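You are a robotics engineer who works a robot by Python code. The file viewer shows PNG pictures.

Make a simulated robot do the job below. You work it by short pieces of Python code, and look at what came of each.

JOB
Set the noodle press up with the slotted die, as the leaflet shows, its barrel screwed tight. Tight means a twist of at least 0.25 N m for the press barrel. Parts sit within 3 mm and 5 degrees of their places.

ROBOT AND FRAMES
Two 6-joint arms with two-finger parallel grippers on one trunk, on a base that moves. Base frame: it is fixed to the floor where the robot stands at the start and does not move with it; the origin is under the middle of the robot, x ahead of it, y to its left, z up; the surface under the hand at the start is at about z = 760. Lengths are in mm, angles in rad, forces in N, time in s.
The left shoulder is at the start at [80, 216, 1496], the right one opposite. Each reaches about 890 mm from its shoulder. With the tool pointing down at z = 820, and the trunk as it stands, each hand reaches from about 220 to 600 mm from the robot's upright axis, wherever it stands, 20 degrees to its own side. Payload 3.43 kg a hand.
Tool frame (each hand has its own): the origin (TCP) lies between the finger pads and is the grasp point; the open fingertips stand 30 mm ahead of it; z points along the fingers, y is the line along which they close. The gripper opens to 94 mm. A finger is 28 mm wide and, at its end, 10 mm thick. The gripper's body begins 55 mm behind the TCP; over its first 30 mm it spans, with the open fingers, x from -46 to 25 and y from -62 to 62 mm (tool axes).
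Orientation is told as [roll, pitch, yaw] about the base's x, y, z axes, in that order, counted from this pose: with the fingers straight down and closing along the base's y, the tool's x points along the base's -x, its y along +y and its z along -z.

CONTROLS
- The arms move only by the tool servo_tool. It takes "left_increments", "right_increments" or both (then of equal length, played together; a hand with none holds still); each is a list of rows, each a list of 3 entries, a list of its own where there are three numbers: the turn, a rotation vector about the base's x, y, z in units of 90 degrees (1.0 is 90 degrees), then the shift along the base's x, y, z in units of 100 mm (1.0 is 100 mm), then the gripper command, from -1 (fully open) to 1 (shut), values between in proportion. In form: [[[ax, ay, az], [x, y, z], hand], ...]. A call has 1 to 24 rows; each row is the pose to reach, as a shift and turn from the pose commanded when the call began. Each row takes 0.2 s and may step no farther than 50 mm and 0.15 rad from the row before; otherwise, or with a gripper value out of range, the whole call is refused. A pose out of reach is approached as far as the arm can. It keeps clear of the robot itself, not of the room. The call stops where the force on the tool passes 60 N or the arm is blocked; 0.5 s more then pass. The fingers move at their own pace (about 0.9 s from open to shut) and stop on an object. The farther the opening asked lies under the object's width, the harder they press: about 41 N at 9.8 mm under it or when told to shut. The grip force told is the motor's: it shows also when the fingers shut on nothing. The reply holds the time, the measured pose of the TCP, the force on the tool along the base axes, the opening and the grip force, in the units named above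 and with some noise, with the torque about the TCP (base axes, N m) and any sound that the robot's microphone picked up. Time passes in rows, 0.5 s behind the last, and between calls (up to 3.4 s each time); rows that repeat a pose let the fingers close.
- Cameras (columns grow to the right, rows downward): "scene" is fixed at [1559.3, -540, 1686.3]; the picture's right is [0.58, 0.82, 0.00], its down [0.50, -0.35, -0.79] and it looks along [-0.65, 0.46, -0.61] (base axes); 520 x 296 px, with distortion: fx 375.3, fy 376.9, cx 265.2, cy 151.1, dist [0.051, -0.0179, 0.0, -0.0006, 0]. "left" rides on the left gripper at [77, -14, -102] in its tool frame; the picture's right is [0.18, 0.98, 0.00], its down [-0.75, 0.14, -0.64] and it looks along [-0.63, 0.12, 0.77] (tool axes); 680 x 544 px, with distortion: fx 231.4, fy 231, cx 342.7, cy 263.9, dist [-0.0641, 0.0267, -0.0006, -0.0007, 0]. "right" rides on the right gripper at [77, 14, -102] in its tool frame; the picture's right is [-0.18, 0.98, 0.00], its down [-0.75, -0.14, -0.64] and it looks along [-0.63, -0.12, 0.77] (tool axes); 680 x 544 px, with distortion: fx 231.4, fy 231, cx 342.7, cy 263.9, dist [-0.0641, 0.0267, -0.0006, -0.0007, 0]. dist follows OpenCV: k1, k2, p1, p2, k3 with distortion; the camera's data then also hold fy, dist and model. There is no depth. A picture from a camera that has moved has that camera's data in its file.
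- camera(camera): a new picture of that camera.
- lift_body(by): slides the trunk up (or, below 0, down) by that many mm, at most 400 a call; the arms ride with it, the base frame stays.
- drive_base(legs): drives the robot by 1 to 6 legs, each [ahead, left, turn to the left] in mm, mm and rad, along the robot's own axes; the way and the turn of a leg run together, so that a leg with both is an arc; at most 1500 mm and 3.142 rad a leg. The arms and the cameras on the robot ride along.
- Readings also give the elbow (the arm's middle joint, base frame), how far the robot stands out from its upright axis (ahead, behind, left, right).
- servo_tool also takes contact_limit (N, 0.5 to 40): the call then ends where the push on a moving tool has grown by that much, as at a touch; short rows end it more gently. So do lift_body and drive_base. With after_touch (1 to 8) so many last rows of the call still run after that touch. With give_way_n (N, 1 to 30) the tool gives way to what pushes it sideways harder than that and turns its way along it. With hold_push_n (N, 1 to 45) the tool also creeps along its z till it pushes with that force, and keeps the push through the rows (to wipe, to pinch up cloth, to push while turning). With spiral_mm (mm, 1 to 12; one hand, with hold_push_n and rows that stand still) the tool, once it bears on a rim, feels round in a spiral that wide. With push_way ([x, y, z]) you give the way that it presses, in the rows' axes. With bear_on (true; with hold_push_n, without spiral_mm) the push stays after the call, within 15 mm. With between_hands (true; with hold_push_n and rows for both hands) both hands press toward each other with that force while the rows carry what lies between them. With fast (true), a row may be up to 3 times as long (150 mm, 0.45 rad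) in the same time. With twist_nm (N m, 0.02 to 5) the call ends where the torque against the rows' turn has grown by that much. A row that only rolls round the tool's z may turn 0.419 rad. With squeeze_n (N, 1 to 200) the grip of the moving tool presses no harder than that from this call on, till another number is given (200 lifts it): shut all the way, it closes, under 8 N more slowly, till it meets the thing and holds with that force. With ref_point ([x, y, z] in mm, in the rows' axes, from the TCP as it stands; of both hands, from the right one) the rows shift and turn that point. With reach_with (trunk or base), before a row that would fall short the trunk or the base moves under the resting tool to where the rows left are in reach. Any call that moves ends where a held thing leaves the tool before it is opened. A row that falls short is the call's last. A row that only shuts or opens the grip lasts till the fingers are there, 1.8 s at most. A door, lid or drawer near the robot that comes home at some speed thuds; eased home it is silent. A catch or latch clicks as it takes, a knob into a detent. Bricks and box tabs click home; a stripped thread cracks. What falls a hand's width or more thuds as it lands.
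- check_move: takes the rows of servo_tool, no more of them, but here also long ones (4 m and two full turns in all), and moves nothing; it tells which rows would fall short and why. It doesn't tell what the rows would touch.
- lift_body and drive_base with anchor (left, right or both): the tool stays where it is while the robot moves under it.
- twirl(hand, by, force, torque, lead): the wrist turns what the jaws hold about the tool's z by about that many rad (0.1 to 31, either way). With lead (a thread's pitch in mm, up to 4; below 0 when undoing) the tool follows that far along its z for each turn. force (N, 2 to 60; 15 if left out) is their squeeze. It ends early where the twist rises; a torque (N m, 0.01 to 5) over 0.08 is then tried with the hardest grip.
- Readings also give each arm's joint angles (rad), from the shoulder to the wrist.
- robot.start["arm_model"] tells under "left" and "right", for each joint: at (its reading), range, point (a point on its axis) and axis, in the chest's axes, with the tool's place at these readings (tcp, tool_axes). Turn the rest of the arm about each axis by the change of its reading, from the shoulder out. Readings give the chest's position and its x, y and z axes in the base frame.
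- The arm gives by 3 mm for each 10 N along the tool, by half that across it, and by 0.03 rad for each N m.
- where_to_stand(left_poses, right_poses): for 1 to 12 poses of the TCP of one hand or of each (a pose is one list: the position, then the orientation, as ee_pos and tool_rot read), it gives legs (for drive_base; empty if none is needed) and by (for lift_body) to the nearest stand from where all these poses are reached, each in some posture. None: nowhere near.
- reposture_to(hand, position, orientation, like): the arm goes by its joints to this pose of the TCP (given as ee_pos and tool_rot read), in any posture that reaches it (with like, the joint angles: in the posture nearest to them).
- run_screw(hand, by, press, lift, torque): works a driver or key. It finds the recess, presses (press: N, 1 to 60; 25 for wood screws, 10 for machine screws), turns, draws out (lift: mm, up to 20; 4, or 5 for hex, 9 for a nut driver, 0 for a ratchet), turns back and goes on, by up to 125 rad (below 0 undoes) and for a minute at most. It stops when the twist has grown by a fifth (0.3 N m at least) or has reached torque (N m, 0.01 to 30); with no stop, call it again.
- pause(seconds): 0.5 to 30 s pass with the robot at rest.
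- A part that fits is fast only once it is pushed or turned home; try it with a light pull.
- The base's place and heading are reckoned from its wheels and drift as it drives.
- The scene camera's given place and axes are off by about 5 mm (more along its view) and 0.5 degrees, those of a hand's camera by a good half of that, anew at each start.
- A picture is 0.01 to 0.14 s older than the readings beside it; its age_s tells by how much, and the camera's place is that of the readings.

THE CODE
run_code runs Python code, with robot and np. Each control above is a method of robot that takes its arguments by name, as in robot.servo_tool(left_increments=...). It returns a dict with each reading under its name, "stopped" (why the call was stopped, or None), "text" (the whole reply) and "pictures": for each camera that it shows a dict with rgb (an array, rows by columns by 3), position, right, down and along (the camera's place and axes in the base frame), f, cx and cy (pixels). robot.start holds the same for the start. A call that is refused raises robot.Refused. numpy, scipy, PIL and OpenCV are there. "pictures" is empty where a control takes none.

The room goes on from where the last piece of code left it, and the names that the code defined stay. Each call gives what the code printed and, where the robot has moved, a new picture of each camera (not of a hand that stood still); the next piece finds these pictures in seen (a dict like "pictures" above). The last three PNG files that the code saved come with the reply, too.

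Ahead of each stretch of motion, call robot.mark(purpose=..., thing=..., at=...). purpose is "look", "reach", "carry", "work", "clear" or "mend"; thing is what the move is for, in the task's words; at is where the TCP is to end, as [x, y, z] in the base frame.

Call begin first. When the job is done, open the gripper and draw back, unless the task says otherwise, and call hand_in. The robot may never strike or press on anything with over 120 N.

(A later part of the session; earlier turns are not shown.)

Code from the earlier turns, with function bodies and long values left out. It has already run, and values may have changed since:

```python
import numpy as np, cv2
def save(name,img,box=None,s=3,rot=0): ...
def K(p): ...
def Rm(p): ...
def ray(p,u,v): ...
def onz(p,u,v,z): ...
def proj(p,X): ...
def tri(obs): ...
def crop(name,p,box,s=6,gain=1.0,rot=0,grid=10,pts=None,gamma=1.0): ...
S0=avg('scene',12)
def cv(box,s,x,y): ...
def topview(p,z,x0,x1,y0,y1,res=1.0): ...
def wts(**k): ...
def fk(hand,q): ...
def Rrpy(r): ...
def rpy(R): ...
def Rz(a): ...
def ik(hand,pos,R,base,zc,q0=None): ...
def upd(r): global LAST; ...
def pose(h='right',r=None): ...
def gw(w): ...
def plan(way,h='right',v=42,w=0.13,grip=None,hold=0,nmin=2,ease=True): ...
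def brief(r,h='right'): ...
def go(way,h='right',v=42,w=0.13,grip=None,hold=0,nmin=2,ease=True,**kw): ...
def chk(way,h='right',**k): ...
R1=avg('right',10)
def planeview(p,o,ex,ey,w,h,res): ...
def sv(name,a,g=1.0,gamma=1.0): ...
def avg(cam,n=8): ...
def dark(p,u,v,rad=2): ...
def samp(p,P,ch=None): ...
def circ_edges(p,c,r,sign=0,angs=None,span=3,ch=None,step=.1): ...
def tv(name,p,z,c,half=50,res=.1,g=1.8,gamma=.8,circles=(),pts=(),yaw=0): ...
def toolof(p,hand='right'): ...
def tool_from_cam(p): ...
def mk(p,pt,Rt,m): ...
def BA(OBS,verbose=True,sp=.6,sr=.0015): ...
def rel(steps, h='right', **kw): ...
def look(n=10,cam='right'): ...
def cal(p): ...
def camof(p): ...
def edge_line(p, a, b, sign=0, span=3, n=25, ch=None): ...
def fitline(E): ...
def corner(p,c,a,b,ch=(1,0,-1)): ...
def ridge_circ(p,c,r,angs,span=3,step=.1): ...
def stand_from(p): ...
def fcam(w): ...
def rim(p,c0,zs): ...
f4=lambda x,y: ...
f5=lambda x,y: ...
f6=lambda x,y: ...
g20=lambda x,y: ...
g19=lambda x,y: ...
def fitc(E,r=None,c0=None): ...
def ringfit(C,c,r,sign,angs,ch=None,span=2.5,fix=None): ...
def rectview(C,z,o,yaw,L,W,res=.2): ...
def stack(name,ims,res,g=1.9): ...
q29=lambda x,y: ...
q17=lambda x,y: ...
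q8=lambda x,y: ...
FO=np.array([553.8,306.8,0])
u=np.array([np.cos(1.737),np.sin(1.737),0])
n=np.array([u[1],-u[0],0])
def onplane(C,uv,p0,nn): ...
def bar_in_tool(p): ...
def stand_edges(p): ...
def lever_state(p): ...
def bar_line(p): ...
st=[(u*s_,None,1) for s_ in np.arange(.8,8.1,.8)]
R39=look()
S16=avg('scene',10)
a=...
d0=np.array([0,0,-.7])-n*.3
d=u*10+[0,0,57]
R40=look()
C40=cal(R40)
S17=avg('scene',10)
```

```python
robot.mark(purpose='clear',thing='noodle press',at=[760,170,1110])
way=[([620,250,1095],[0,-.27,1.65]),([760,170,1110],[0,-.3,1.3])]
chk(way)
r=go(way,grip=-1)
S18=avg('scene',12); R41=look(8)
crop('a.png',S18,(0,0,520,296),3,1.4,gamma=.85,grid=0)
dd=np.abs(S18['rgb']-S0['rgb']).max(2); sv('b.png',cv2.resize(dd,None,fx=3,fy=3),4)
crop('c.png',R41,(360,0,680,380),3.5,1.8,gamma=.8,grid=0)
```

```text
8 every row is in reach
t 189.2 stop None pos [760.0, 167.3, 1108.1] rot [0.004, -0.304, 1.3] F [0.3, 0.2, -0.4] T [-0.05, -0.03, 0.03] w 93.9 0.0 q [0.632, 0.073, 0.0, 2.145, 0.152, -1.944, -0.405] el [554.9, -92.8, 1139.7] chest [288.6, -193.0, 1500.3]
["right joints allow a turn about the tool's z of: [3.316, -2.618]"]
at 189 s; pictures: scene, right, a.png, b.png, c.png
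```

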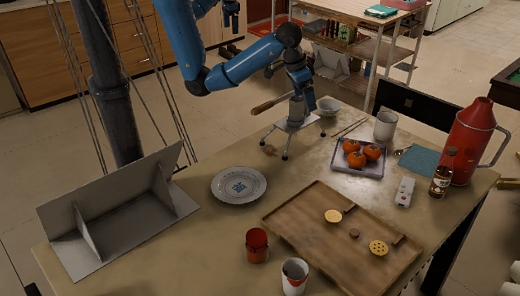

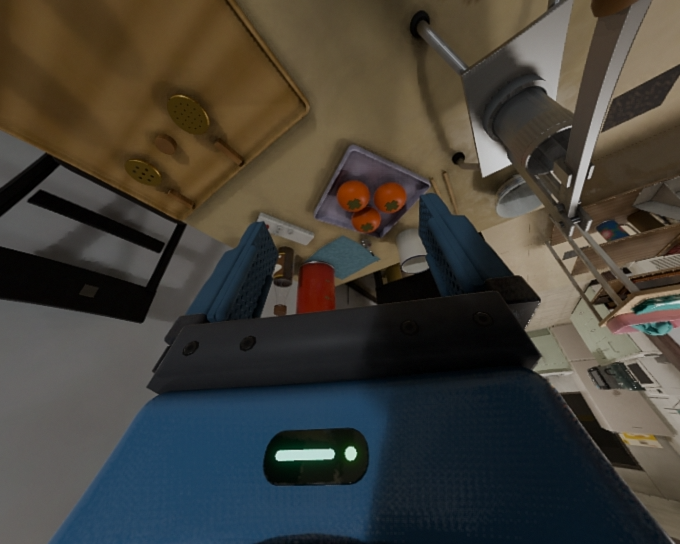

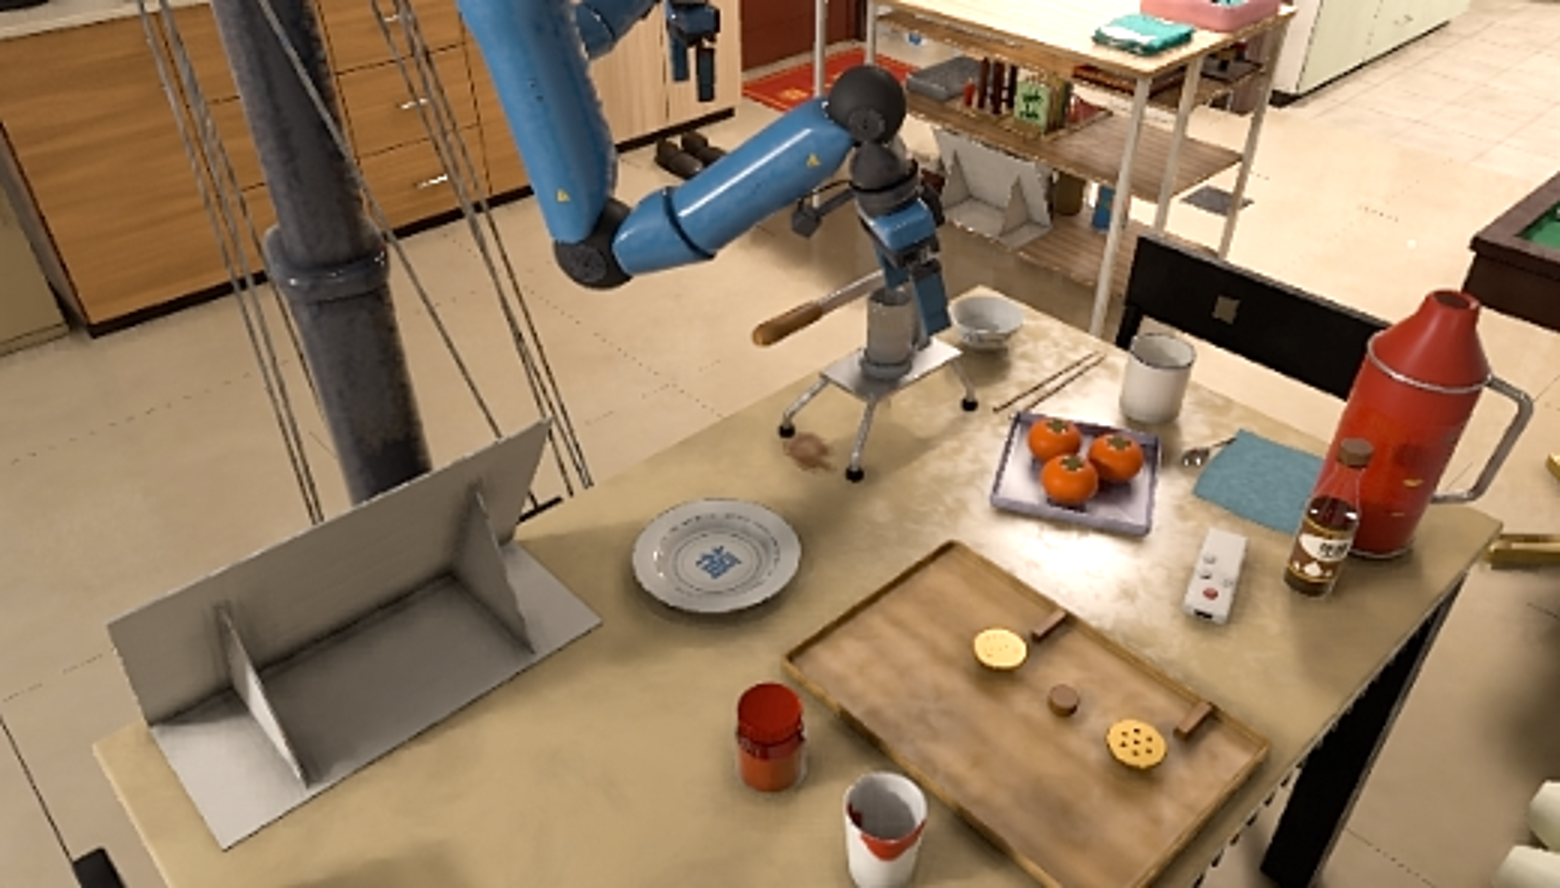

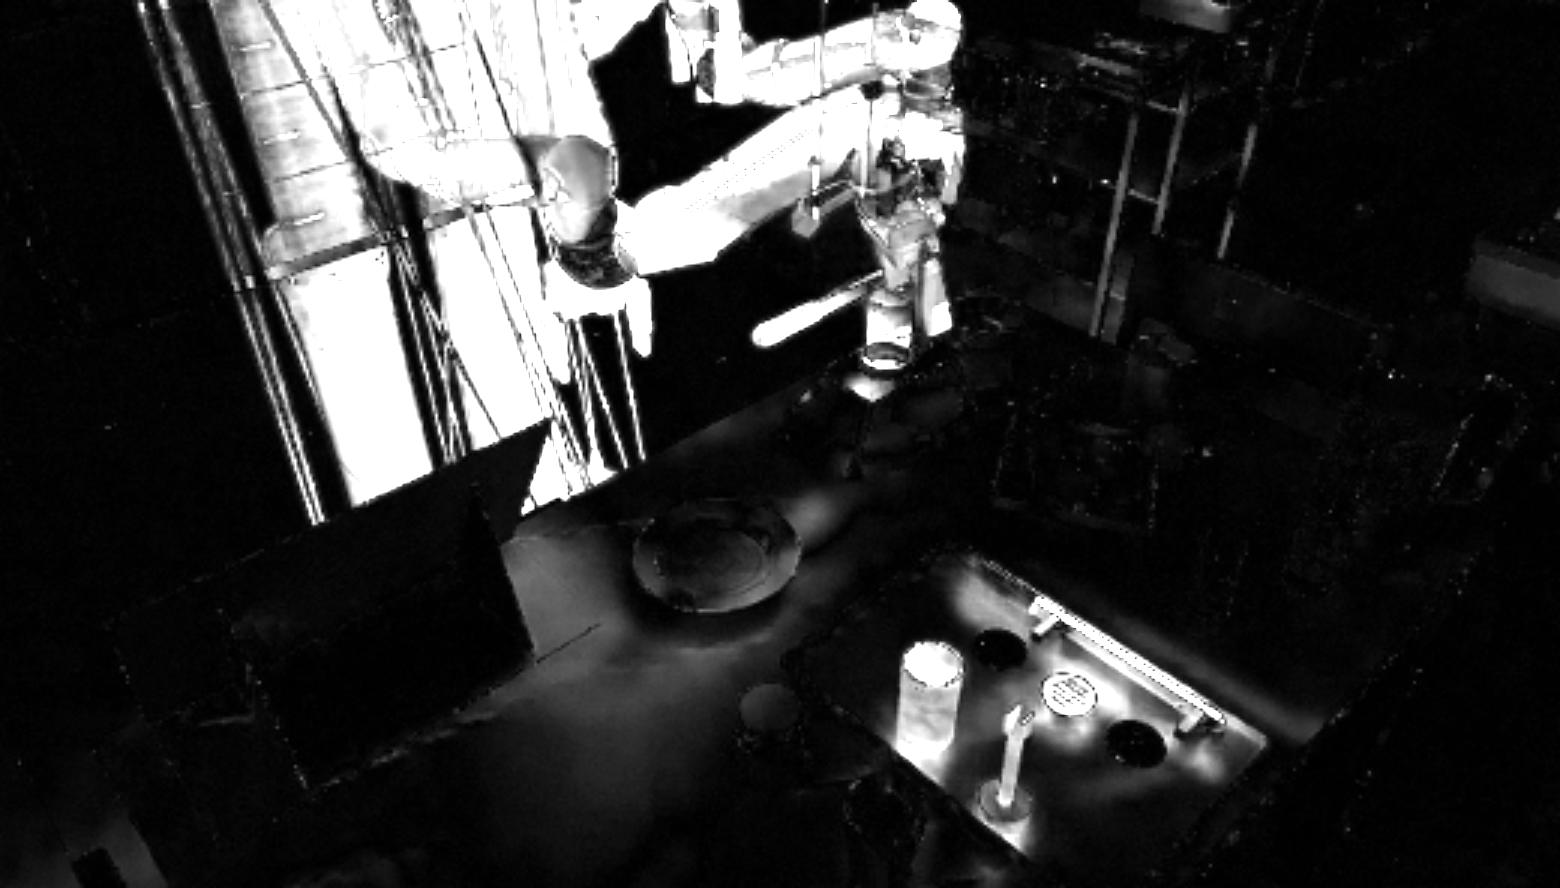

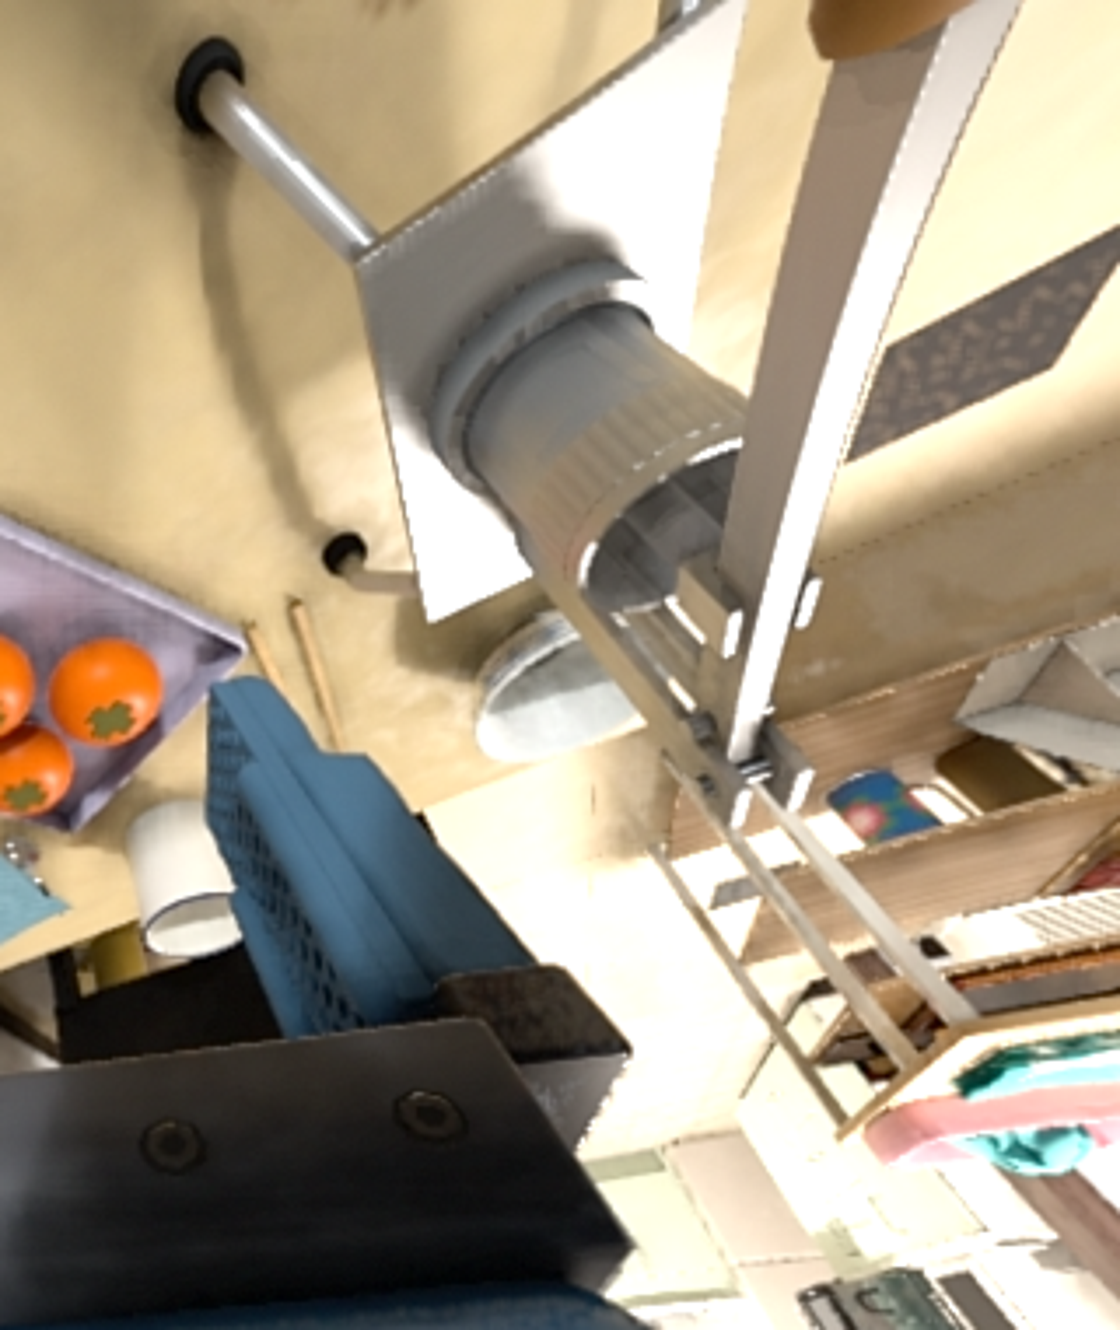

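Request:
hand_in()

```text
Handed in.
```

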